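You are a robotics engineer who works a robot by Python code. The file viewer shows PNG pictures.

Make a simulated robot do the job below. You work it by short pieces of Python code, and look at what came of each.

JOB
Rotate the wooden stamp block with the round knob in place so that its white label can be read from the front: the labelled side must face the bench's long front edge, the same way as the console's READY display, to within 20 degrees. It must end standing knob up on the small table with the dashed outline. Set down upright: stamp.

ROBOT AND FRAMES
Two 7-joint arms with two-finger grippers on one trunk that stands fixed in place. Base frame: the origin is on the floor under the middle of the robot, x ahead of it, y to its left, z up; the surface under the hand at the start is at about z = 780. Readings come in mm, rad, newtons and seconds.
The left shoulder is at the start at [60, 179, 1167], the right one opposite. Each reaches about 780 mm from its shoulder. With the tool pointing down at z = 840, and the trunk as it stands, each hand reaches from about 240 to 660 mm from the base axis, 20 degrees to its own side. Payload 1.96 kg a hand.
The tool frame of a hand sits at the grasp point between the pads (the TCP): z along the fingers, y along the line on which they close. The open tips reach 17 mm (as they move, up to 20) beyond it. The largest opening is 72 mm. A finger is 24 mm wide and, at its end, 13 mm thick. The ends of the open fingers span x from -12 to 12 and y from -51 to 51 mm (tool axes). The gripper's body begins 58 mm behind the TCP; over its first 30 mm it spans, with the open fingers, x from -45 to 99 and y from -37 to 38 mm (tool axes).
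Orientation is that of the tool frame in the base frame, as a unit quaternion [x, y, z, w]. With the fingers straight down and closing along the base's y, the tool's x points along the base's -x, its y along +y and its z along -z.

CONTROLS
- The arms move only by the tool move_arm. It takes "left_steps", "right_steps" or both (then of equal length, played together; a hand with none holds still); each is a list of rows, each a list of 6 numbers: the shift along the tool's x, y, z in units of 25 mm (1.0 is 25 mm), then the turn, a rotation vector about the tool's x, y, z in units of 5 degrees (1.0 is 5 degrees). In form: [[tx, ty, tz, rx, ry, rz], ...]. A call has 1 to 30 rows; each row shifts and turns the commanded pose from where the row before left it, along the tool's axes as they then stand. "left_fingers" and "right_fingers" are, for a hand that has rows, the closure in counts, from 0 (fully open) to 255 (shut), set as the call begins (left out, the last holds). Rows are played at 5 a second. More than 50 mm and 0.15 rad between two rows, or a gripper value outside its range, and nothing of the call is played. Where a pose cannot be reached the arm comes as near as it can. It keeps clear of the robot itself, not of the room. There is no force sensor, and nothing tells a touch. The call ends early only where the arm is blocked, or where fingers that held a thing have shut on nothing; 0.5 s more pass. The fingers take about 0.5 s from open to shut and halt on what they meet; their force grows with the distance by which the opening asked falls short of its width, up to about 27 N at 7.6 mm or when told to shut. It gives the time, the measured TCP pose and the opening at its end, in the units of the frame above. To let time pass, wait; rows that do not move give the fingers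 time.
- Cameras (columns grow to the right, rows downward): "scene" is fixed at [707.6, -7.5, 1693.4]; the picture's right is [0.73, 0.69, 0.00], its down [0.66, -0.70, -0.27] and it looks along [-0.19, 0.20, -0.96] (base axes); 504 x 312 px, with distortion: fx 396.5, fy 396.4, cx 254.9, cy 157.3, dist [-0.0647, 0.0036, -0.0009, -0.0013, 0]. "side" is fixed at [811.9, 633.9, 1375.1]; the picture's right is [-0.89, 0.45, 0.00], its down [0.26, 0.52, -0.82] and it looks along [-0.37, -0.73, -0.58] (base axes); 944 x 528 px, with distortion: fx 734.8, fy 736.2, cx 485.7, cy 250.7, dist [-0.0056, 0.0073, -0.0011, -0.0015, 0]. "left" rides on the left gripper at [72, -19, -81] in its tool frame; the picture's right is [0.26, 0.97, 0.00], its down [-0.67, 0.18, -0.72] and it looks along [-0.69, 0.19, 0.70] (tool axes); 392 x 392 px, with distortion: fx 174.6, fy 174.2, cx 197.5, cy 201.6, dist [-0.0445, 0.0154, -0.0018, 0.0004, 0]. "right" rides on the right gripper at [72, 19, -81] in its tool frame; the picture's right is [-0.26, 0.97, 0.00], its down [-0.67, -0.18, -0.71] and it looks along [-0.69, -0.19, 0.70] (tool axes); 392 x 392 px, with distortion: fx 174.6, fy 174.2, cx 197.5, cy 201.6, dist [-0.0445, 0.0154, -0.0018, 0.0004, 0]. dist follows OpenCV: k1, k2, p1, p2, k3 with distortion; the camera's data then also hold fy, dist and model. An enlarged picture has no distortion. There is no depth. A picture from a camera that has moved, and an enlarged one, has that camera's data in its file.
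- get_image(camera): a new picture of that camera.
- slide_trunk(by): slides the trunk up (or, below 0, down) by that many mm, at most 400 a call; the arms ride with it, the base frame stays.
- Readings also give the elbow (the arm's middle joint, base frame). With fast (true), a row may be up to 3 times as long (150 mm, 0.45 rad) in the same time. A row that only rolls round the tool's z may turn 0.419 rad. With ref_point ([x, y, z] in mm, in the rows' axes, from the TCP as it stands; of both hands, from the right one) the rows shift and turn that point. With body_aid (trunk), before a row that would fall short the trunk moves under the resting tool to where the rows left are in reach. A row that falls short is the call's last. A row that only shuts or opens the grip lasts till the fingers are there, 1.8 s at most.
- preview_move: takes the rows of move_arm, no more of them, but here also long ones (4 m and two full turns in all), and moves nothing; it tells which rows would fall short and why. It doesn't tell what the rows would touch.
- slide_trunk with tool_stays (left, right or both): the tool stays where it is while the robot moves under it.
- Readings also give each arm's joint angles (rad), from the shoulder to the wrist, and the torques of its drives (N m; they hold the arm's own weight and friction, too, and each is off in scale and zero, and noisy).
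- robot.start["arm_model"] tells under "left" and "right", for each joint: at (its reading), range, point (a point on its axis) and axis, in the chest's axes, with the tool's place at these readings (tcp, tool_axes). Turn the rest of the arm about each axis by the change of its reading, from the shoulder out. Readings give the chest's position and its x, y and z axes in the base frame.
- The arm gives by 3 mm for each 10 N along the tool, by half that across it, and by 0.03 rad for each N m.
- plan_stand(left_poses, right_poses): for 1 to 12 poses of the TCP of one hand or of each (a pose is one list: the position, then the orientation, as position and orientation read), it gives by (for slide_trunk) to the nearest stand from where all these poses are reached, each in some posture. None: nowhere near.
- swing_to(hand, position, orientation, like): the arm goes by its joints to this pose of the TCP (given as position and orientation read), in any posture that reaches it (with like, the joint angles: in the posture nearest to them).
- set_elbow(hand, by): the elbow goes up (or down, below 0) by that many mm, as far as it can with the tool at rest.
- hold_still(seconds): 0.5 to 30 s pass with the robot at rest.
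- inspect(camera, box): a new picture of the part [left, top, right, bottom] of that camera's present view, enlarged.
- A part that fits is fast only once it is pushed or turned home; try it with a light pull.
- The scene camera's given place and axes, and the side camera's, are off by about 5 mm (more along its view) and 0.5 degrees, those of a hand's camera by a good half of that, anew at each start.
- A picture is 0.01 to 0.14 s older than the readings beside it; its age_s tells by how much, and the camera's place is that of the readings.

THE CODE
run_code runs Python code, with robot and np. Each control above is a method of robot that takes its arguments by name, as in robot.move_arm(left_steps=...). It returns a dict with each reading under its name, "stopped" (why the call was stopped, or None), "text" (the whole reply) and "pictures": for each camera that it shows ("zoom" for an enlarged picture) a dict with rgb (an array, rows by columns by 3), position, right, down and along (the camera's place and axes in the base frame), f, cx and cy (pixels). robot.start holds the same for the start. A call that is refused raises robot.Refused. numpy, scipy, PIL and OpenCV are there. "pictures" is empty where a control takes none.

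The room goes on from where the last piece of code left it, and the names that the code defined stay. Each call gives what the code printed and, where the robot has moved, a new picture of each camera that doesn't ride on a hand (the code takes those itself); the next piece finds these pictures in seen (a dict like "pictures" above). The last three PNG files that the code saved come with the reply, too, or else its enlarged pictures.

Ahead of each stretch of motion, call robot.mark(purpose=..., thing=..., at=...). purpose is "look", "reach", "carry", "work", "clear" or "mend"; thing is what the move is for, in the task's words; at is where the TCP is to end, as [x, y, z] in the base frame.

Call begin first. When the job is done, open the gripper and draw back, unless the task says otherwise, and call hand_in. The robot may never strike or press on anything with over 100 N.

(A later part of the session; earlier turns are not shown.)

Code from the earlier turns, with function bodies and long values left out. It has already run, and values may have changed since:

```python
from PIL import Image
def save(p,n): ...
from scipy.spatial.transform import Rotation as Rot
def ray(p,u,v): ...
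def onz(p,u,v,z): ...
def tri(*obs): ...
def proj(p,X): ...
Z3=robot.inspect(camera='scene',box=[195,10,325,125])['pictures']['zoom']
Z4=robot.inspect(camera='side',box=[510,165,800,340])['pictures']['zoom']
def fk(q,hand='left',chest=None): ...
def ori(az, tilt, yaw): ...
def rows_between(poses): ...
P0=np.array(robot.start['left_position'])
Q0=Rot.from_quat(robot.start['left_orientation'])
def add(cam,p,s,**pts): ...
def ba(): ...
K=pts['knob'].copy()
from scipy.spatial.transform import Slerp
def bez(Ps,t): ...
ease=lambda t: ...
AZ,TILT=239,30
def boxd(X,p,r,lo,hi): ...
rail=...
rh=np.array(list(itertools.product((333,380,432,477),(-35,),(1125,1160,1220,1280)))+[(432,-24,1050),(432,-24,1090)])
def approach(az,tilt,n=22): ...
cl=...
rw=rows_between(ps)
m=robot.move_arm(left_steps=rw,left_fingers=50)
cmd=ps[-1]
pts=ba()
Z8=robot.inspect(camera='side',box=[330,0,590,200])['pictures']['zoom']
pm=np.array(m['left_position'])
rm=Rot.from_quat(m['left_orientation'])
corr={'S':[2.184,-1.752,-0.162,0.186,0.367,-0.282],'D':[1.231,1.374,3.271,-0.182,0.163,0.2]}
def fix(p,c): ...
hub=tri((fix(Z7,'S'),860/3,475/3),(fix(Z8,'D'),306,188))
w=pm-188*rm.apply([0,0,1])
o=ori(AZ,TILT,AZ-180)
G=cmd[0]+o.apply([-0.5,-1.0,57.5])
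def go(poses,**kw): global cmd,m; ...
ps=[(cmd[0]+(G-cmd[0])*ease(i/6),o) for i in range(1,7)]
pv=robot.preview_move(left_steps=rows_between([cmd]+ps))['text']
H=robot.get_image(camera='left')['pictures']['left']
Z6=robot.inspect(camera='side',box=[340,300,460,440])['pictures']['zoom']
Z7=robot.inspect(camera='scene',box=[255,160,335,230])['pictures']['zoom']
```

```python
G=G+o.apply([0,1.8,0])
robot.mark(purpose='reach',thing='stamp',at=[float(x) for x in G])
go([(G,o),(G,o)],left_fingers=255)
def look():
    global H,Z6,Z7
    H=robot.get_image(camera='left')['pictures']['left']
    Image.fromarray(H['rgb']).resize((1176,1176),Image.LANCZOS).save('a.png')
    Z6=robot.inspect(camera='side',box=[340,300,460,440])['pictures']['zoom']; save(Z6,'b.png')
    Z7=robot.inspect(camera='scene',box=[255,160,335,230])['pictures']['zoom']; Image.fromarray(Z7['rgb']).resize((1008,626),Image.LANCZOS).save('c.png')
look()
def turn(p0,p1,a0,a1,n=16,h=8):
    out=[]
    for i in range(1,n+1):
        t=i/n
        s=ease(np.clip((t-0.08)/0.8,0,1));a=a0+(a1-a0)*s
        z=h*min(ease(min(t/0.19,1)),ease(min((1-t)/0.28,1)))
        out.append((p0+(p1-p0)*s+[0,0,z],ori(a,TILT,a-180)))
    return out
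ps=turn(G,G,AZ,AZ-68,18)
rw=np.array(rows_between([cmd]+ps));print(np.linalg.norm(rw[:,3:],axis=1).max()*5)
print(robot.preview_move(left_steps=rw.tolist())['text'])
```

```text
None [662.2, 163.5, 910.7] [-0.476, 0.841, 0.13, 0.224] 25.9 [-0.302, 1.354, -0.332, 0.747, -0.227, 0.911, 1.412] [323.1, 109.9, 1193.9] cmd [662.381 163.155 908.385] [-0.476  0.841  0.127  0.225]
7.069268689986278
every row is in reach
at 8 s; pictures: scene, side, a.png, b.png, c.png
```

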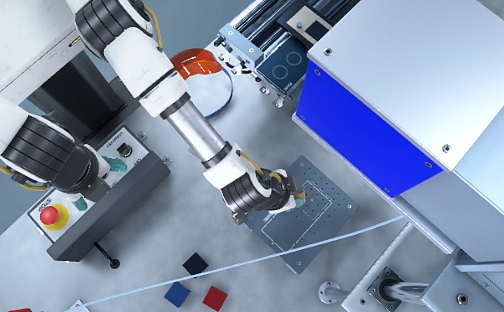

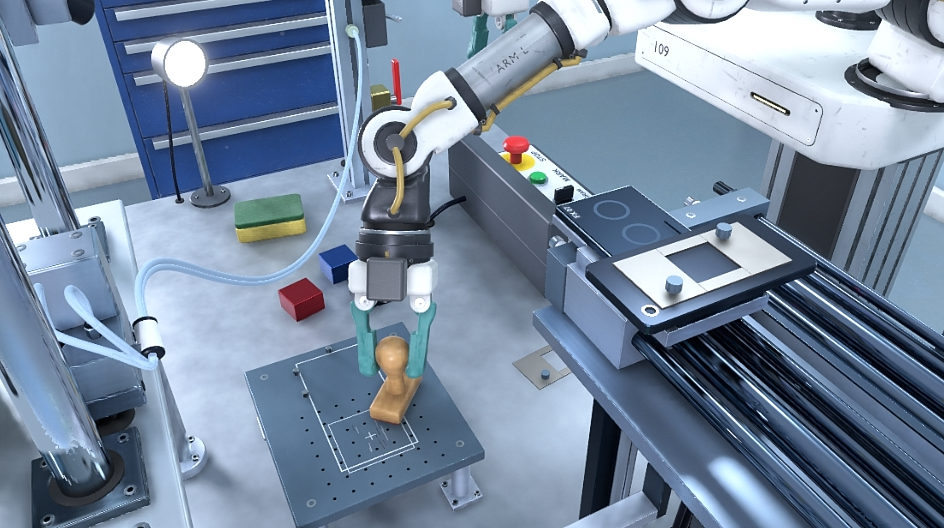

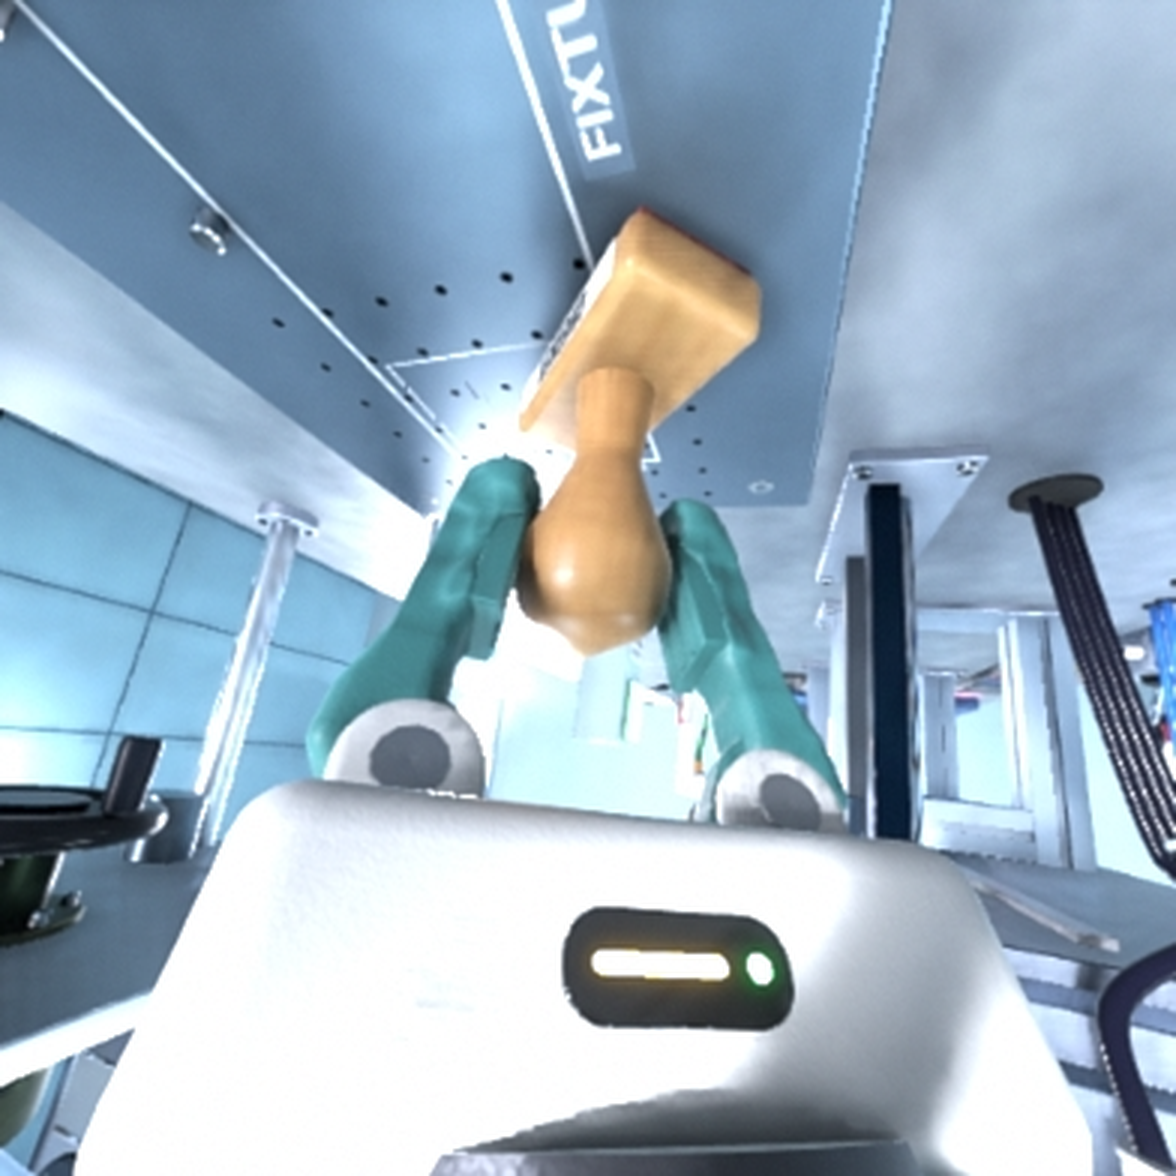

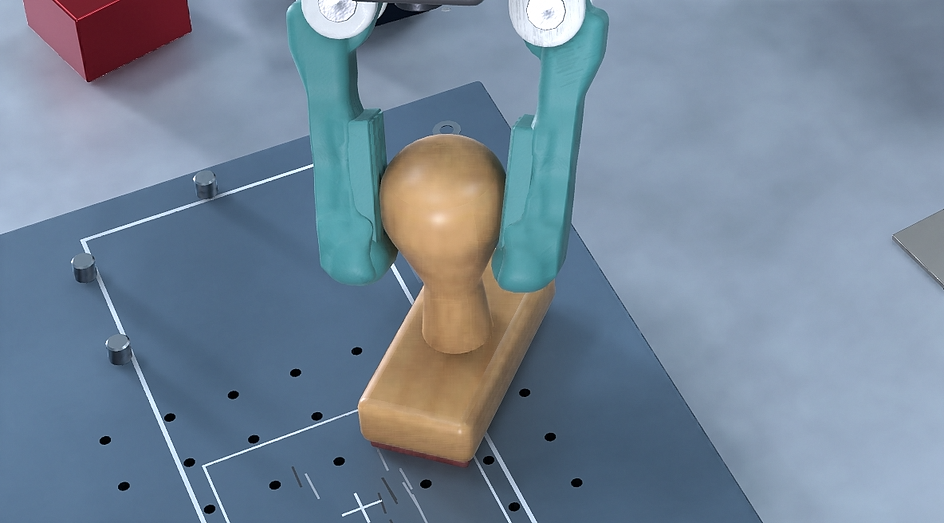

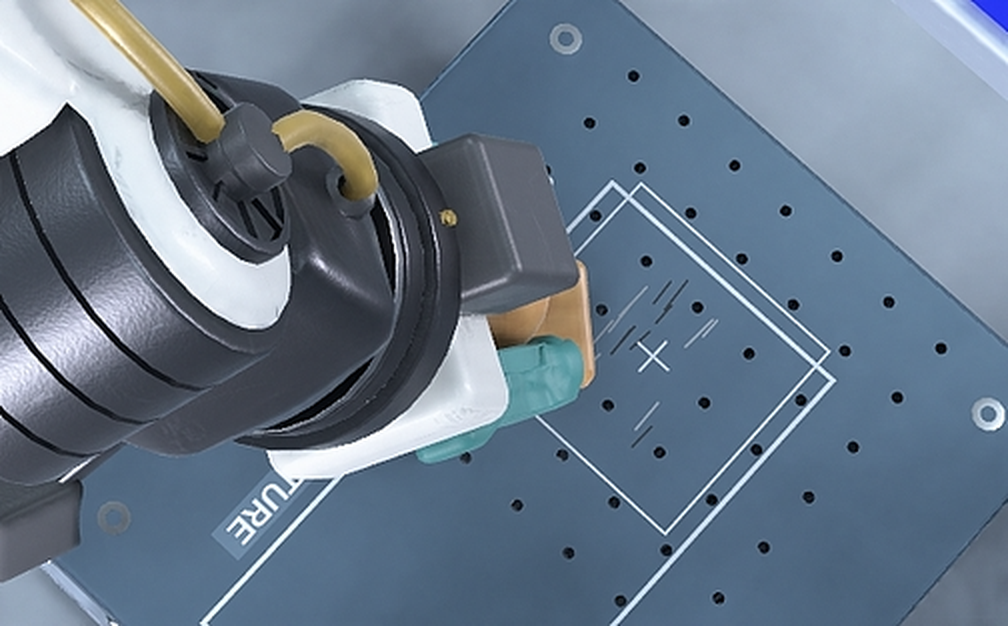

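```python
H0=H
robot.mark(purpose='work',thing='stamp',at=[float(x) for x in G])
go(ps)
look()
```

```text
None [660.6, 164.1, 910.9] [0.075, 0.963, -0.018, 0.257] 25.9 [0.185, 1.101, 0.3, 1.248, -0.449, 0.321, 0.122] [312.6, 216.0, 1260.1] cmd [662.381 163.155 908.385] [ 0.076  0.963 -0.02   0.258]
at 12 s; pictures: scene, side, a.png, b.png, c.png
```

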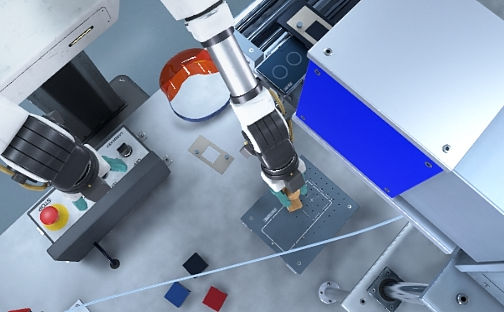

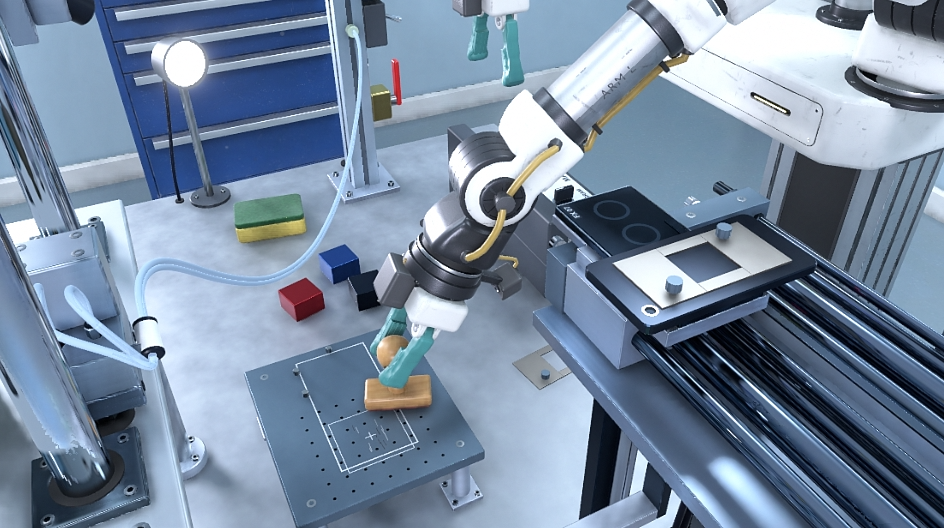

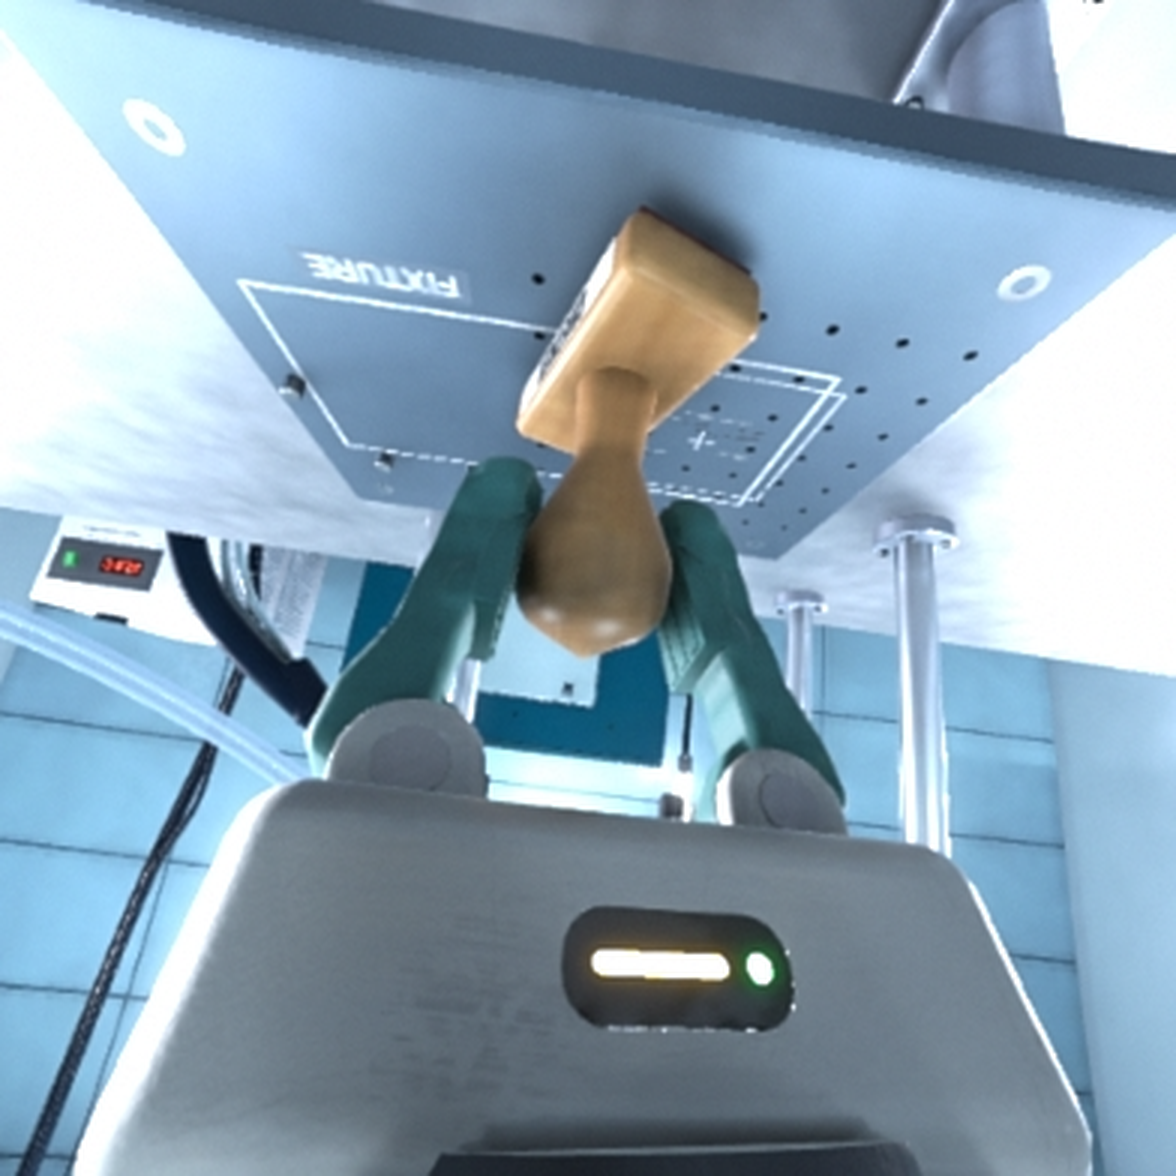

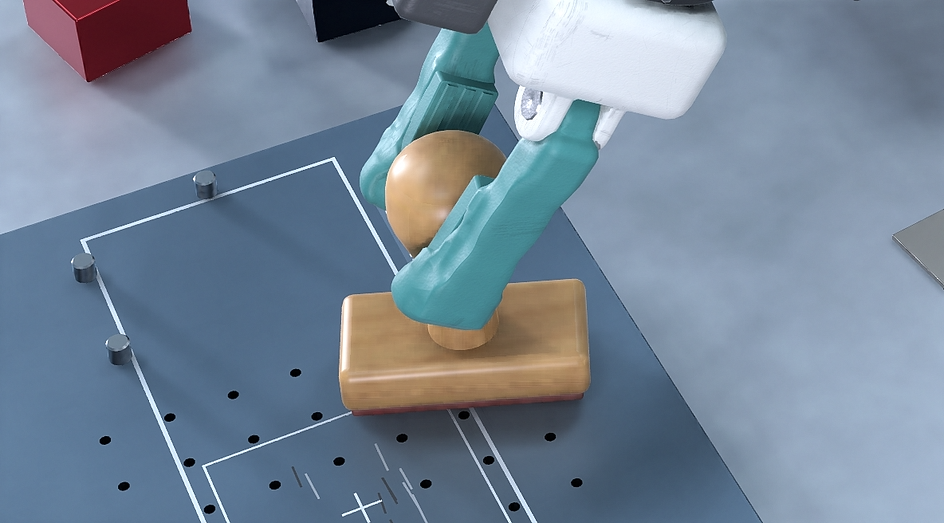

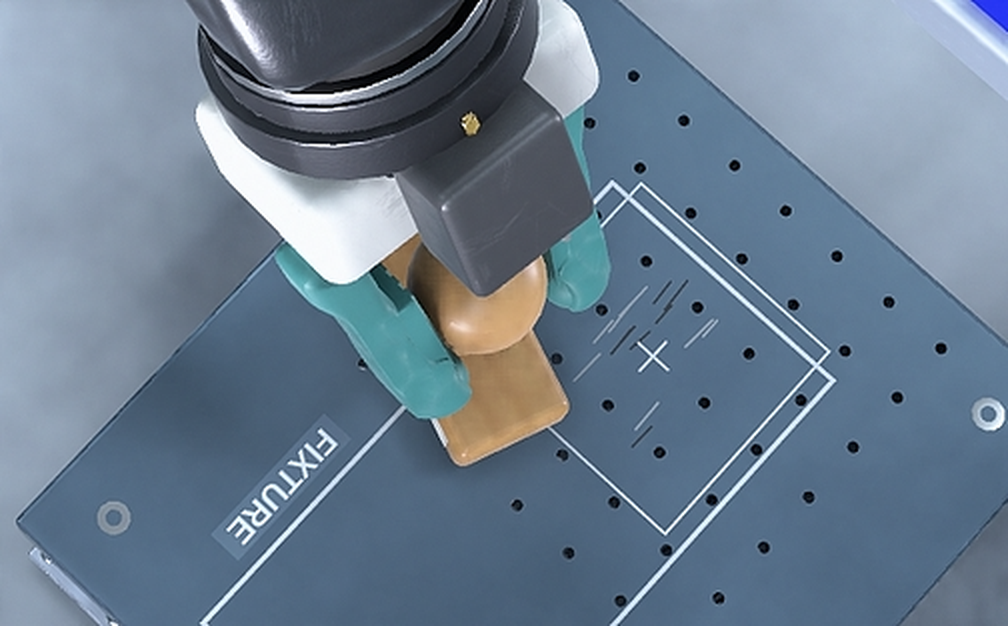

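```python
o1=cmd[1]
G1=G+[0,0,-1.3]
robot.mark(purpose='work',thing='stamp',at=[float(x) for x in G1])
go([(G1,o1)])
G2=G+[-1.3,0.3,0]
n=14
ps=[(G1,o1),(G1,o1)]+[(G1+(G2-G1)*ease(i/n),ori(AZ-68+68*ease(i/n),TILT,AZ-68+68*ease(i/n)-180)) for i in range(1,n+1)]
pv=robot.preview_move(left_steps=rows_between([cmd]+ps))['text'];print(pv)
assert 'every row' in pv
robot.mark(purpose='reach',thing='stamp',at=[float(x) for x in G2])
go(ps,left_fingers=60)
look()
```

```text
None [661.5, 163.2, 909.3] [0.074, 0.963, -0.017, 0.258] 25.9 [0.185, 1.103, 0.298, 1.248, -0.449, 0.318, 0.122] [313.6, 214.9, 1260.2] cmd [662.381 163.155 907.085] [ 0.076  0.963 -0.02   0.258]
every row is in reach
None [660.5, 163.4, 909.4] [-0.477, 0.84, 0.128, 0.223] 55.2 [-0.328, 1.347, -0.387, 0.777, -0.162, 0.892, 1.393] [319.9, 104.5, 1196.7] cmd [661.081 163.455 908.385] [-0.476  0.841  0.127  0.225]
at 16 s; pictures: scene, side, a.png, b.png, c.png
```

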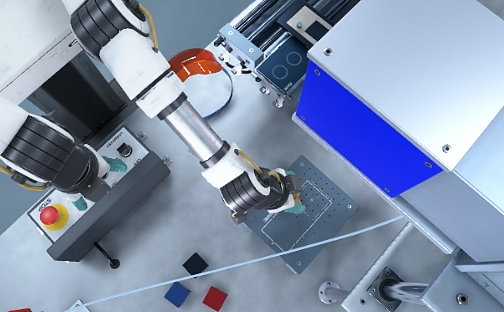

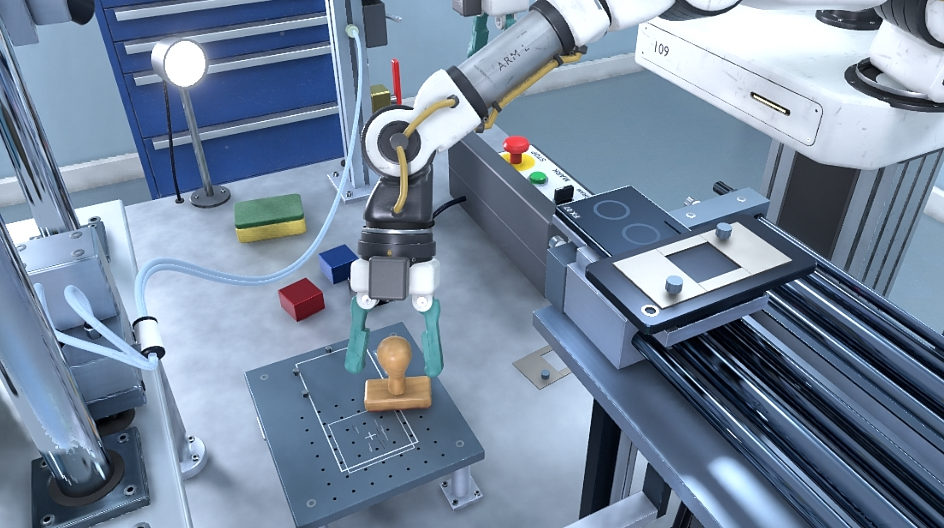

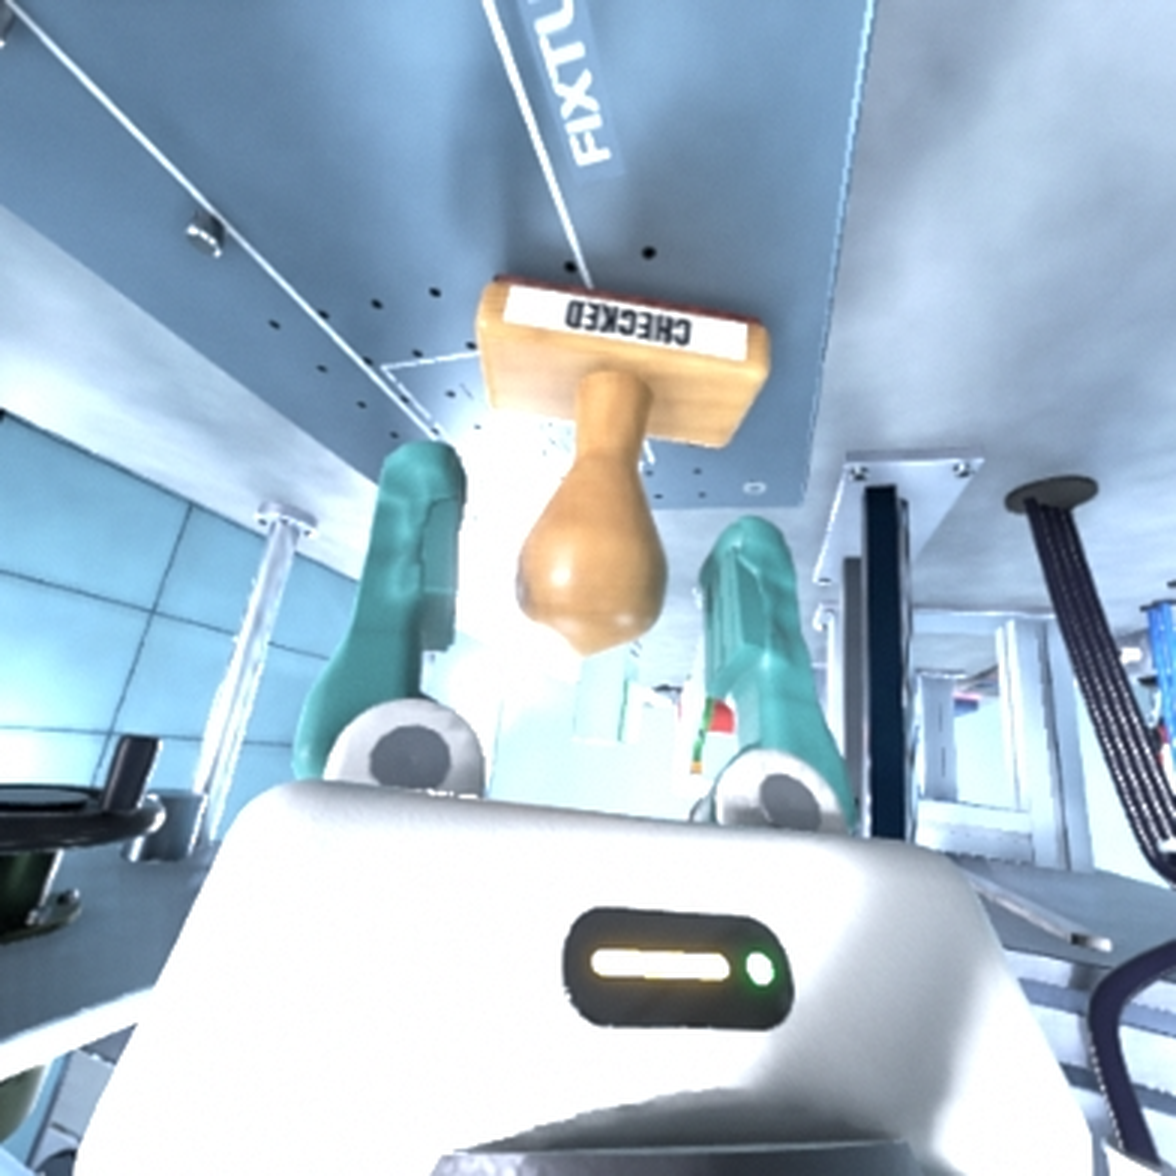

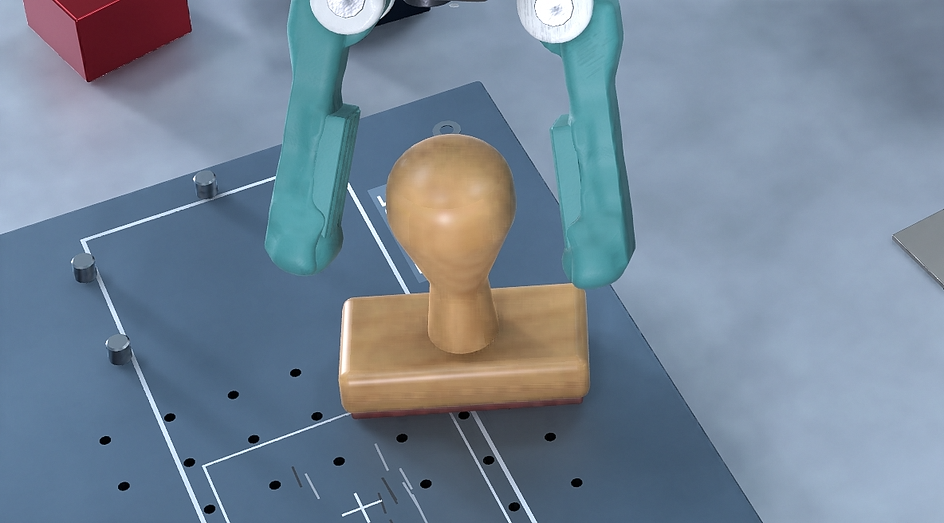

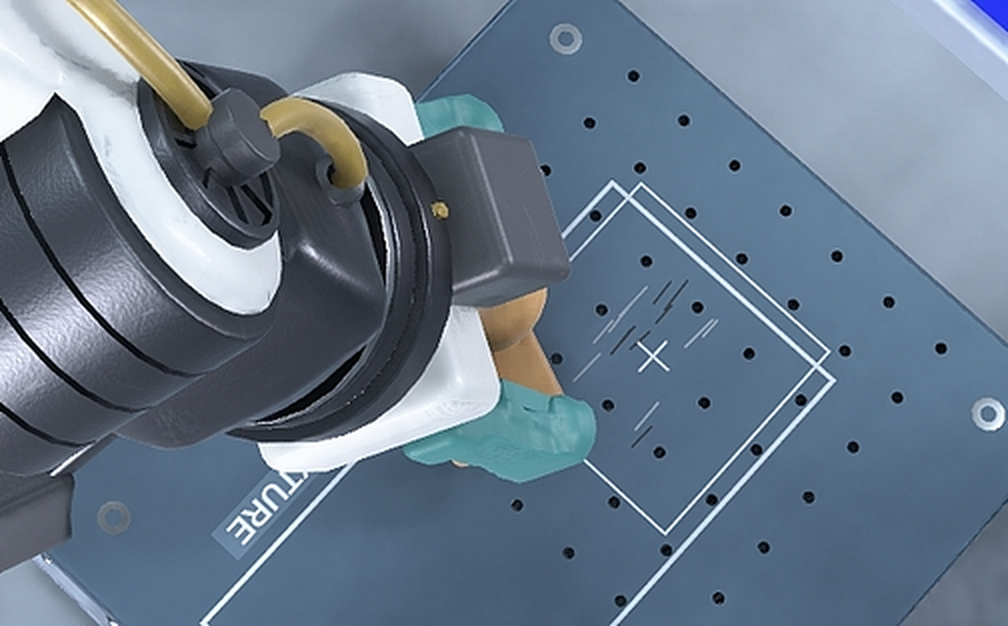

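```python
p1=onz(H,503/3,321/3,864);p2=onz(H,746/3,361/3,864);d=p2-p1
n1=np.degrees(np.arctan2(d[1],d[0]))+90
p1=onz(fix(Z6,'D'),353,418,850);p2=onz(fix(Z6,'D'),582,403,850);d=p2-p1
n2=np.degrees(np.arctan2(d[1],d[0]))+90
print('label normal',n1,n2)
rem=min((n1+n2)/2-180,68);assert rem>62
robot.mark(purpose='reach',thing='stamp',at=[float(x) for x in G2])
go([cmd],left_fingers=255)
assert 23<m['left_width']<30
G3=G+[0,-0.8,-1.8]
ps=turn(G2,G3,AZ,AZ-rem,18,h=9)
pv=robot.preview_move(left_steps=rows_between([cmd]+ps))['text'];print(pv)
assert 'every row' in pv
robot.mark(purpose='work',thing='stamp',at=[float(x) for x in G3])
go(ps)
look()
```

```text
label normal 248.07109550111596 247.76170033459863
None [660.5, 163.2, 909.3] [-0.476, 0.84, 0.13, 0.227] 26.1 [-0.333, 1.349, -0.391, 0.777, -0.166, 0.892, 1.4] [320.5, 104.5, 1194.6] cmd [661.081 163.455 908.385] [-0.476  0.841  0.127  0.225]
every row is in reach
None [661.5, 160.4, 916.4] [0.077, 0.962, -0.021, 0.262] 27.5 [0.175, 1.094, 0.286, 1.244, -0.391, 0.318, 0.073] [310.8, 211.9, 1259.3] cmd [662.381 162.355 906.585] [ 0.075  0.963 -0.02   0.258]
at 21 s; pictures: scene, side, a.png, b.png, c.png
```

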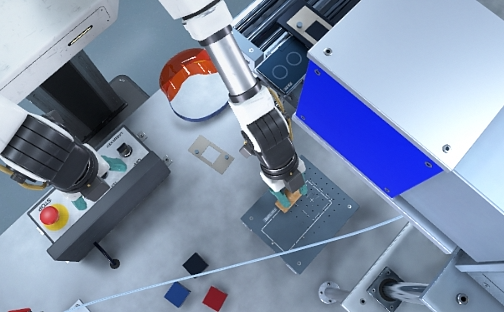

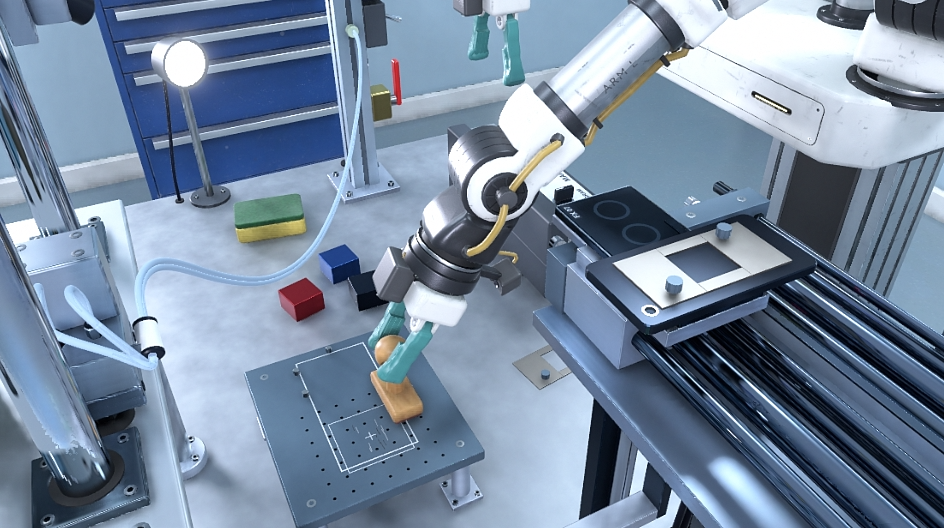

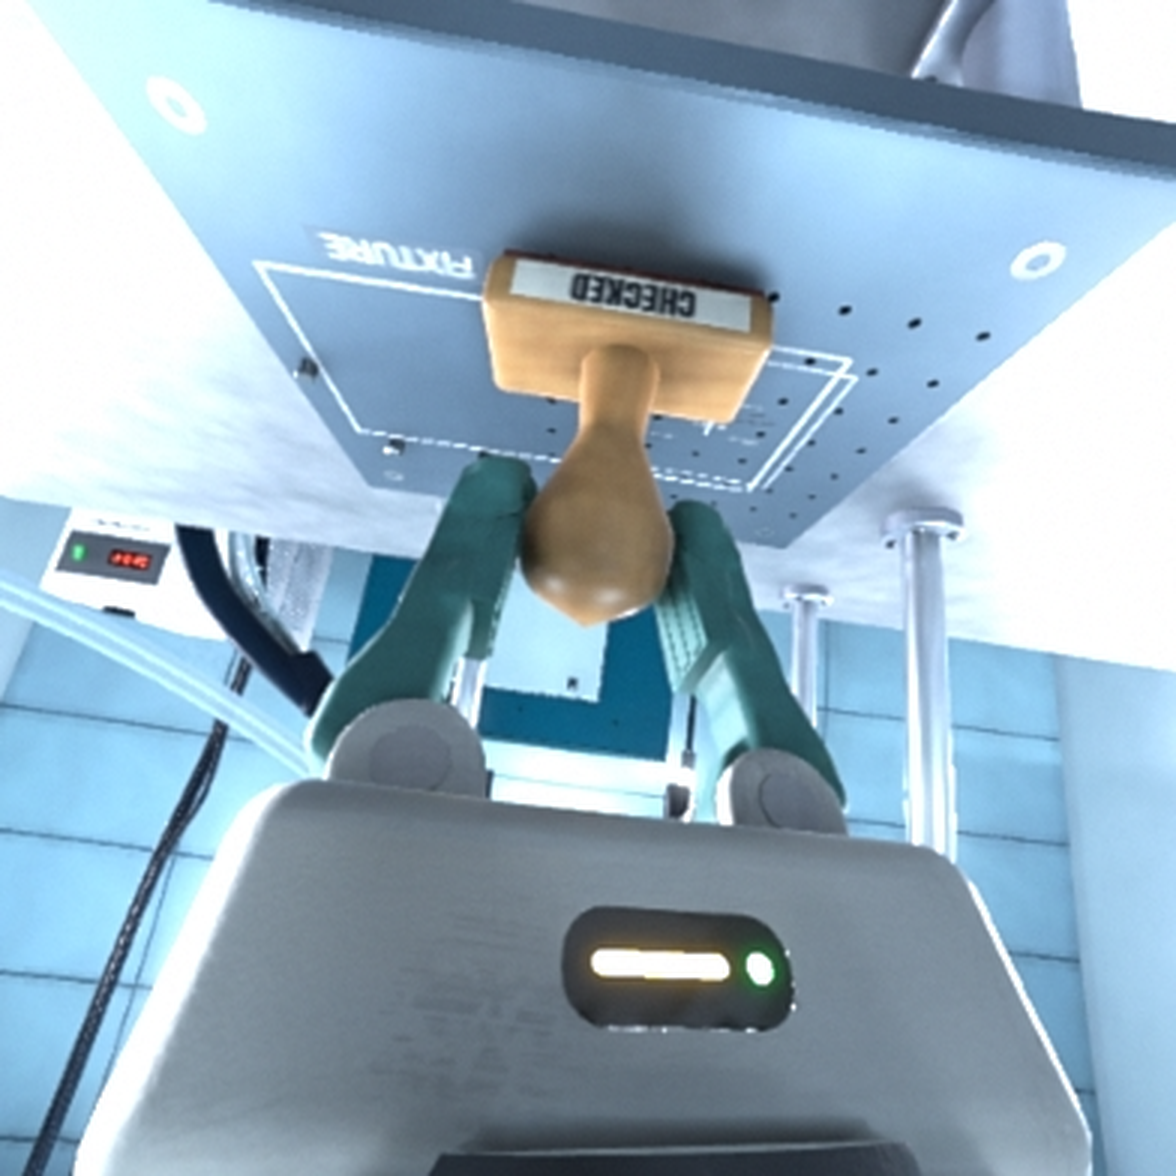

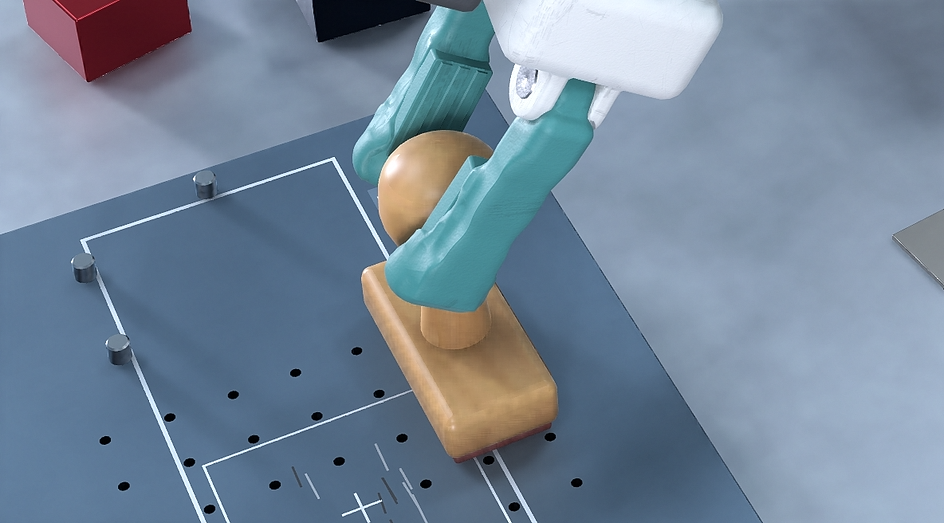

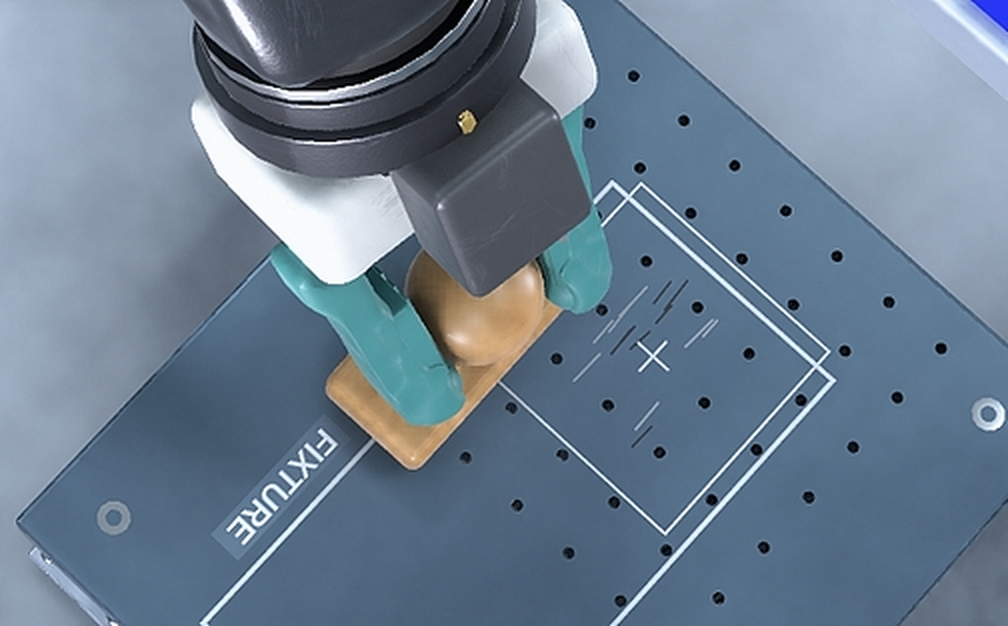

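```python
print(m['text'])
Za=robot.inspect(camera='side',box=[360,355,440,430])['pictures']['zoom']; save(Za,'a.png')
Zb=robot.inspect(camera='side',box=[440,100,680,310])['pictures']['zoom']; save(Zb,'b.png')
Zc=robot.inspect(camera='left',box=[140,70,280,220])['pictures']['zoom']; Image.fromarray(Zc['rgb']).resize((1176,1176),Image.LANCZOS).save('c.png')
print([onz(H,u/3,v/3,864) for u,v in ((510,294),(750,333))],[onz(H,u/3,v/3,850) for u,v in ((505,249),(766,290),(1037,260),(176,104))])
print(tri((fix(Z6,'D'),442,194),(H,598/3,551/3),(fix(Z7,'S'),475/2,296/2)))
```

```text
clock: 21.1
left_position: [661.5, 160.4, 916.4]
left_orientation: [0.077, 0.962, -0.021, 0.262]
left_width: 27.5
left_joint angles: [0.175, 1.094, 0.286, 1.244, -0.391, 0.318, 0.073]
left_joint torques: [0.81, -7.27, 0.18, 0.25, 0.01, 1.07, -0.09]
left_elbow: [310.8, 211.9, 1259.3]
right_position: [433.3, -75.5, 1068.1]
right_orientation: [0.0, 1.0, -0.001, 0.0]
right_width: 72.0
right_joint angles: [-0.257, 0.304, 0.016, 1.901, -0.007, 0.937, 0.276]
right_joint torques: [-0.72, -9.18, 0.95, -6.38, -0.17, -0.03, -0.09]
right_elbow: [170.8, -149.4, 1412.7]
left joints allow a turn about the tool's z of: [3.491, -3.84]
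trunk travel left (down, up): [-712.0, 278.0]
chest position: [0.9, -2.3, 1167.5]
chest axes: [[1.0, 0.0, -0.0005], [0.0, 1.0, 0.0002], [0.0005, -0.0002, 1.0]]
[array([644.726, 134.871, 864.   ]), array([644.42 , 184.969, 864.   ])] [array([647.101, 131.083, 850.   ]), array([646.241, 188.541, 850.   ]), array([629.131, 235.358, 850.   ]), array([628.641,  73.034, 850.   ])]
(array([663. , 159.8, 910.2]), [0.7, 0.9, 0.4])
at 21 s; pictures: a.png, b.png, c.png
```

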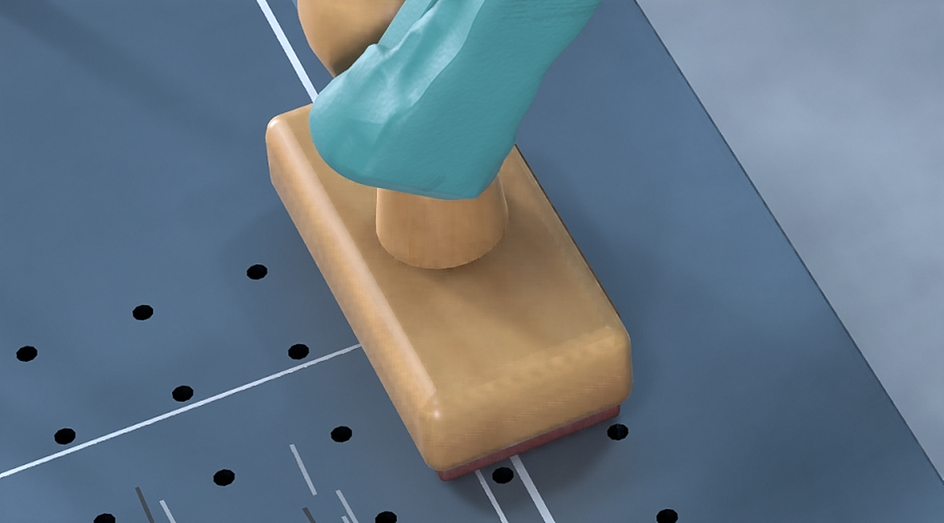

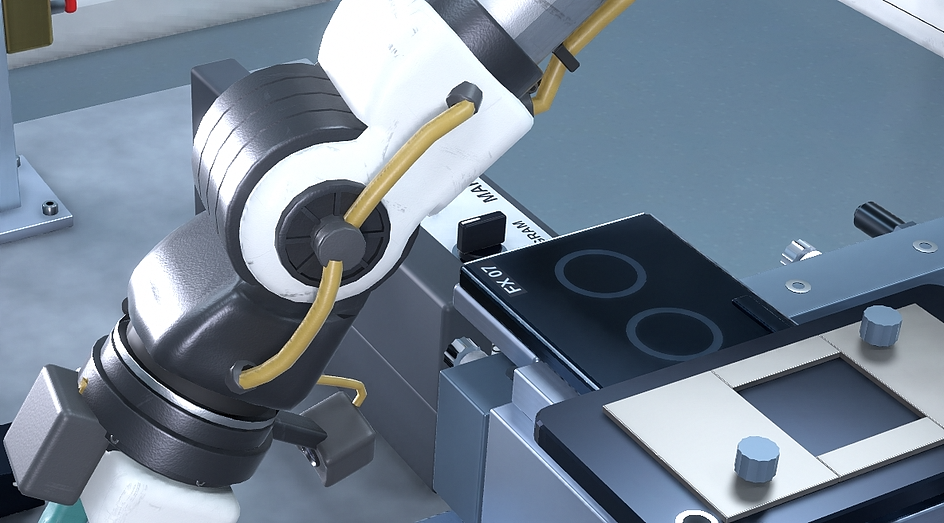

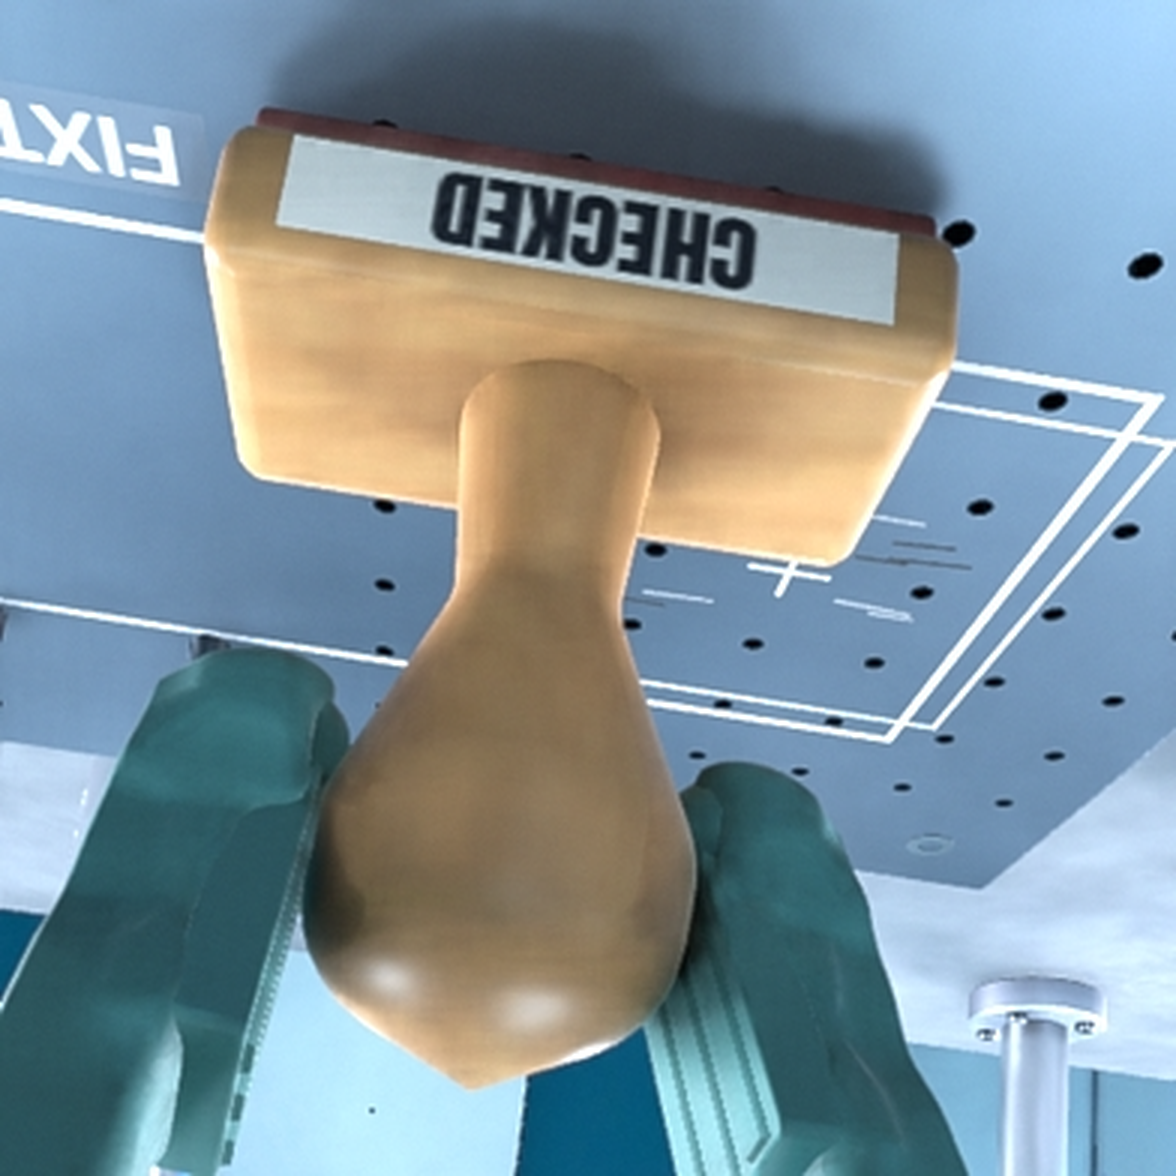

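```python
o1=cmd[1]
G4=G3+[0,-1,6]
robot.mark(purpose='clear',thing='stamp',at=[float(x) for x in G4])
go([((G3+G4)/2,o1),(G4,o1)])
print(m['left_joint torques'],m['chest position'])
Za=robot.inspect(camera='side',box=[360,355,440,430])['pictures']['zoom']; save(Za,'a.png')
z=o1.apply([0,0,1]);n=10
E=G4-95*z+[-5,-40,5]
ps=[(G4,o1),(G4,o1)]+[(bez([G4,G4-65*z,E],ease(i/n)),o1) for i in range(1,n+1)]
rail2=rail+[1,8,0]
for p,r in ps: print(p.round(0),r.inv().apply(np.array([663,160,910])-p).round(0),[round(boxd(rail2,p,r,lo,hi)) for lo,hi in (((-12,-51,-58),(12,51,20)),((-50,-40,-130),(99,40,-58)),((-38,-38,-225),(38,38,-130)))])
print(robot.preview_move(left_steps=rows_between([cmd]+ps))['text'])
```

```text
None [661.8, 160.4, 916.6] [0.077, 0.963, -0.023, 0.259] 27.5 [0.176, 1.089, 0.288, 1.248, -0.389, 0.325, 0.072] [312.6, 215.4, 1264.5] cmd [662.381 161.355 912.585] [ 0.075  0.963 -0.02   0.258]
[0.19, -13.93, 1.53, -4.12, 0.06, -0.3, -0.02] [2.3, 0.7, 1165.3]
[662. 161. 913.] [ 1. -1.  3.] [73, 24, 15]
[662. 161. 913.] [ 1. -1.  3.] [73, 24, 15]
[661. 162. 916.] [ 1. -1.  6.] [70, 24, 15]
[656. 162. 924.] [ 1. -1. 16.] [64, 24, 15]
[649. 162. 936.] [ 1.  1. 29.] [57, 20, 16]
[641. 160. 949.] [ 1.  4. 45.] [53, 12, 18]
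[633. 156. 963.] [ 1.  9. 60.] [53, 13, 26]
[626. 150. 975.] [ 2. 16. 74.] [57, 19, 38]
[620. 143. 985.] [ 3. 24. 85.] [56, 27, 46]
[615. 136. 993.] [ 3. 31. 94.] [56, 35, 53]
[612. 131. 998.] [ 4. 37. 99.] [57, 40, 59]
[ 610.  129. 1000.] [  4.  39. 101.] [58, 43, 61]
every row is in reach
at 22 s; pictures: scene, side, a.png
```

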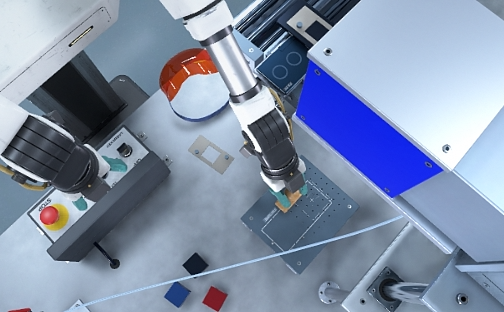

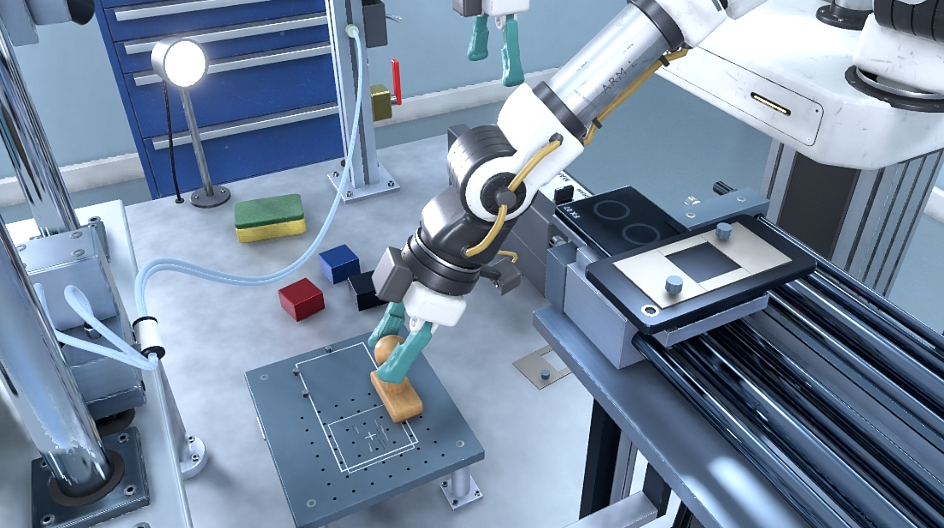

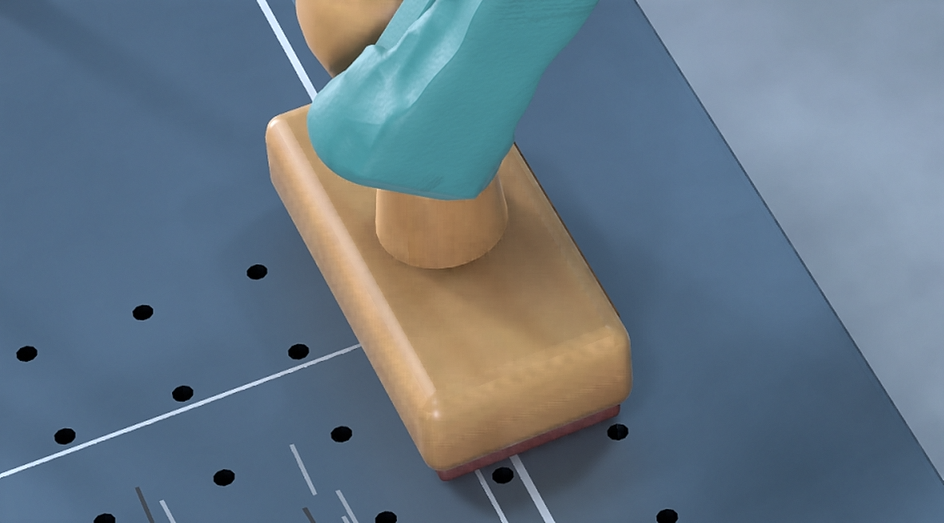

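```python
E=G4+[-45,-50,90]
ps=[(G4,o1),(G4,o1),(G4,o1)]+[(bez([G4,G4+[-8,-3,62],E],ease(i/n)),o1) for i in range(1,n+1)]
cl=[[round(boxd(rail2,p,r,lo,hi)) for lo,hi in (((-12,-51,-58),(12,51,20)),((-50,-40,-130),(99,40,-58)),((-38,-38,-225),(38,38,-130)))] for p,r in ps];print(cl)
pv=robot.preview_move(left_steps=rows_between([cmd]+ps))['text'];print(pv)
assert 'every row' in pv and np.min(cl)>=14
robot.mark(purpose='clear',thing='stamp',at=[float(x) for x in E])
go(ps,left_fingers=0)
look()
```

```text
[[73, 24, 15], [73, 24, 15], [73, 24, 15], [72, 24, 16], [69, 25, 19], [66, 23, 24], [66, 17, 30], [69, 20, 38], [75, 28, 49], [73, 38, 60], [73, 48, 70], [75, 56, 77], [76, 59, 79]]
every row is in reach
None [615.8, 111.6, 1005.7] [0.076, 0.963, -0.019, 0.257] 72.1 [0.094, 0.742, 0.281, 1.559, -0.426, 0.363, 0.271] [265.6, 188.8, 1343.1] cmd [ 617.381  111.355 1002.585] [ 0.075  0.963 -0.02   0.258]
at 26 s; pictures: scene, side, a.png, b.png, c.png
```

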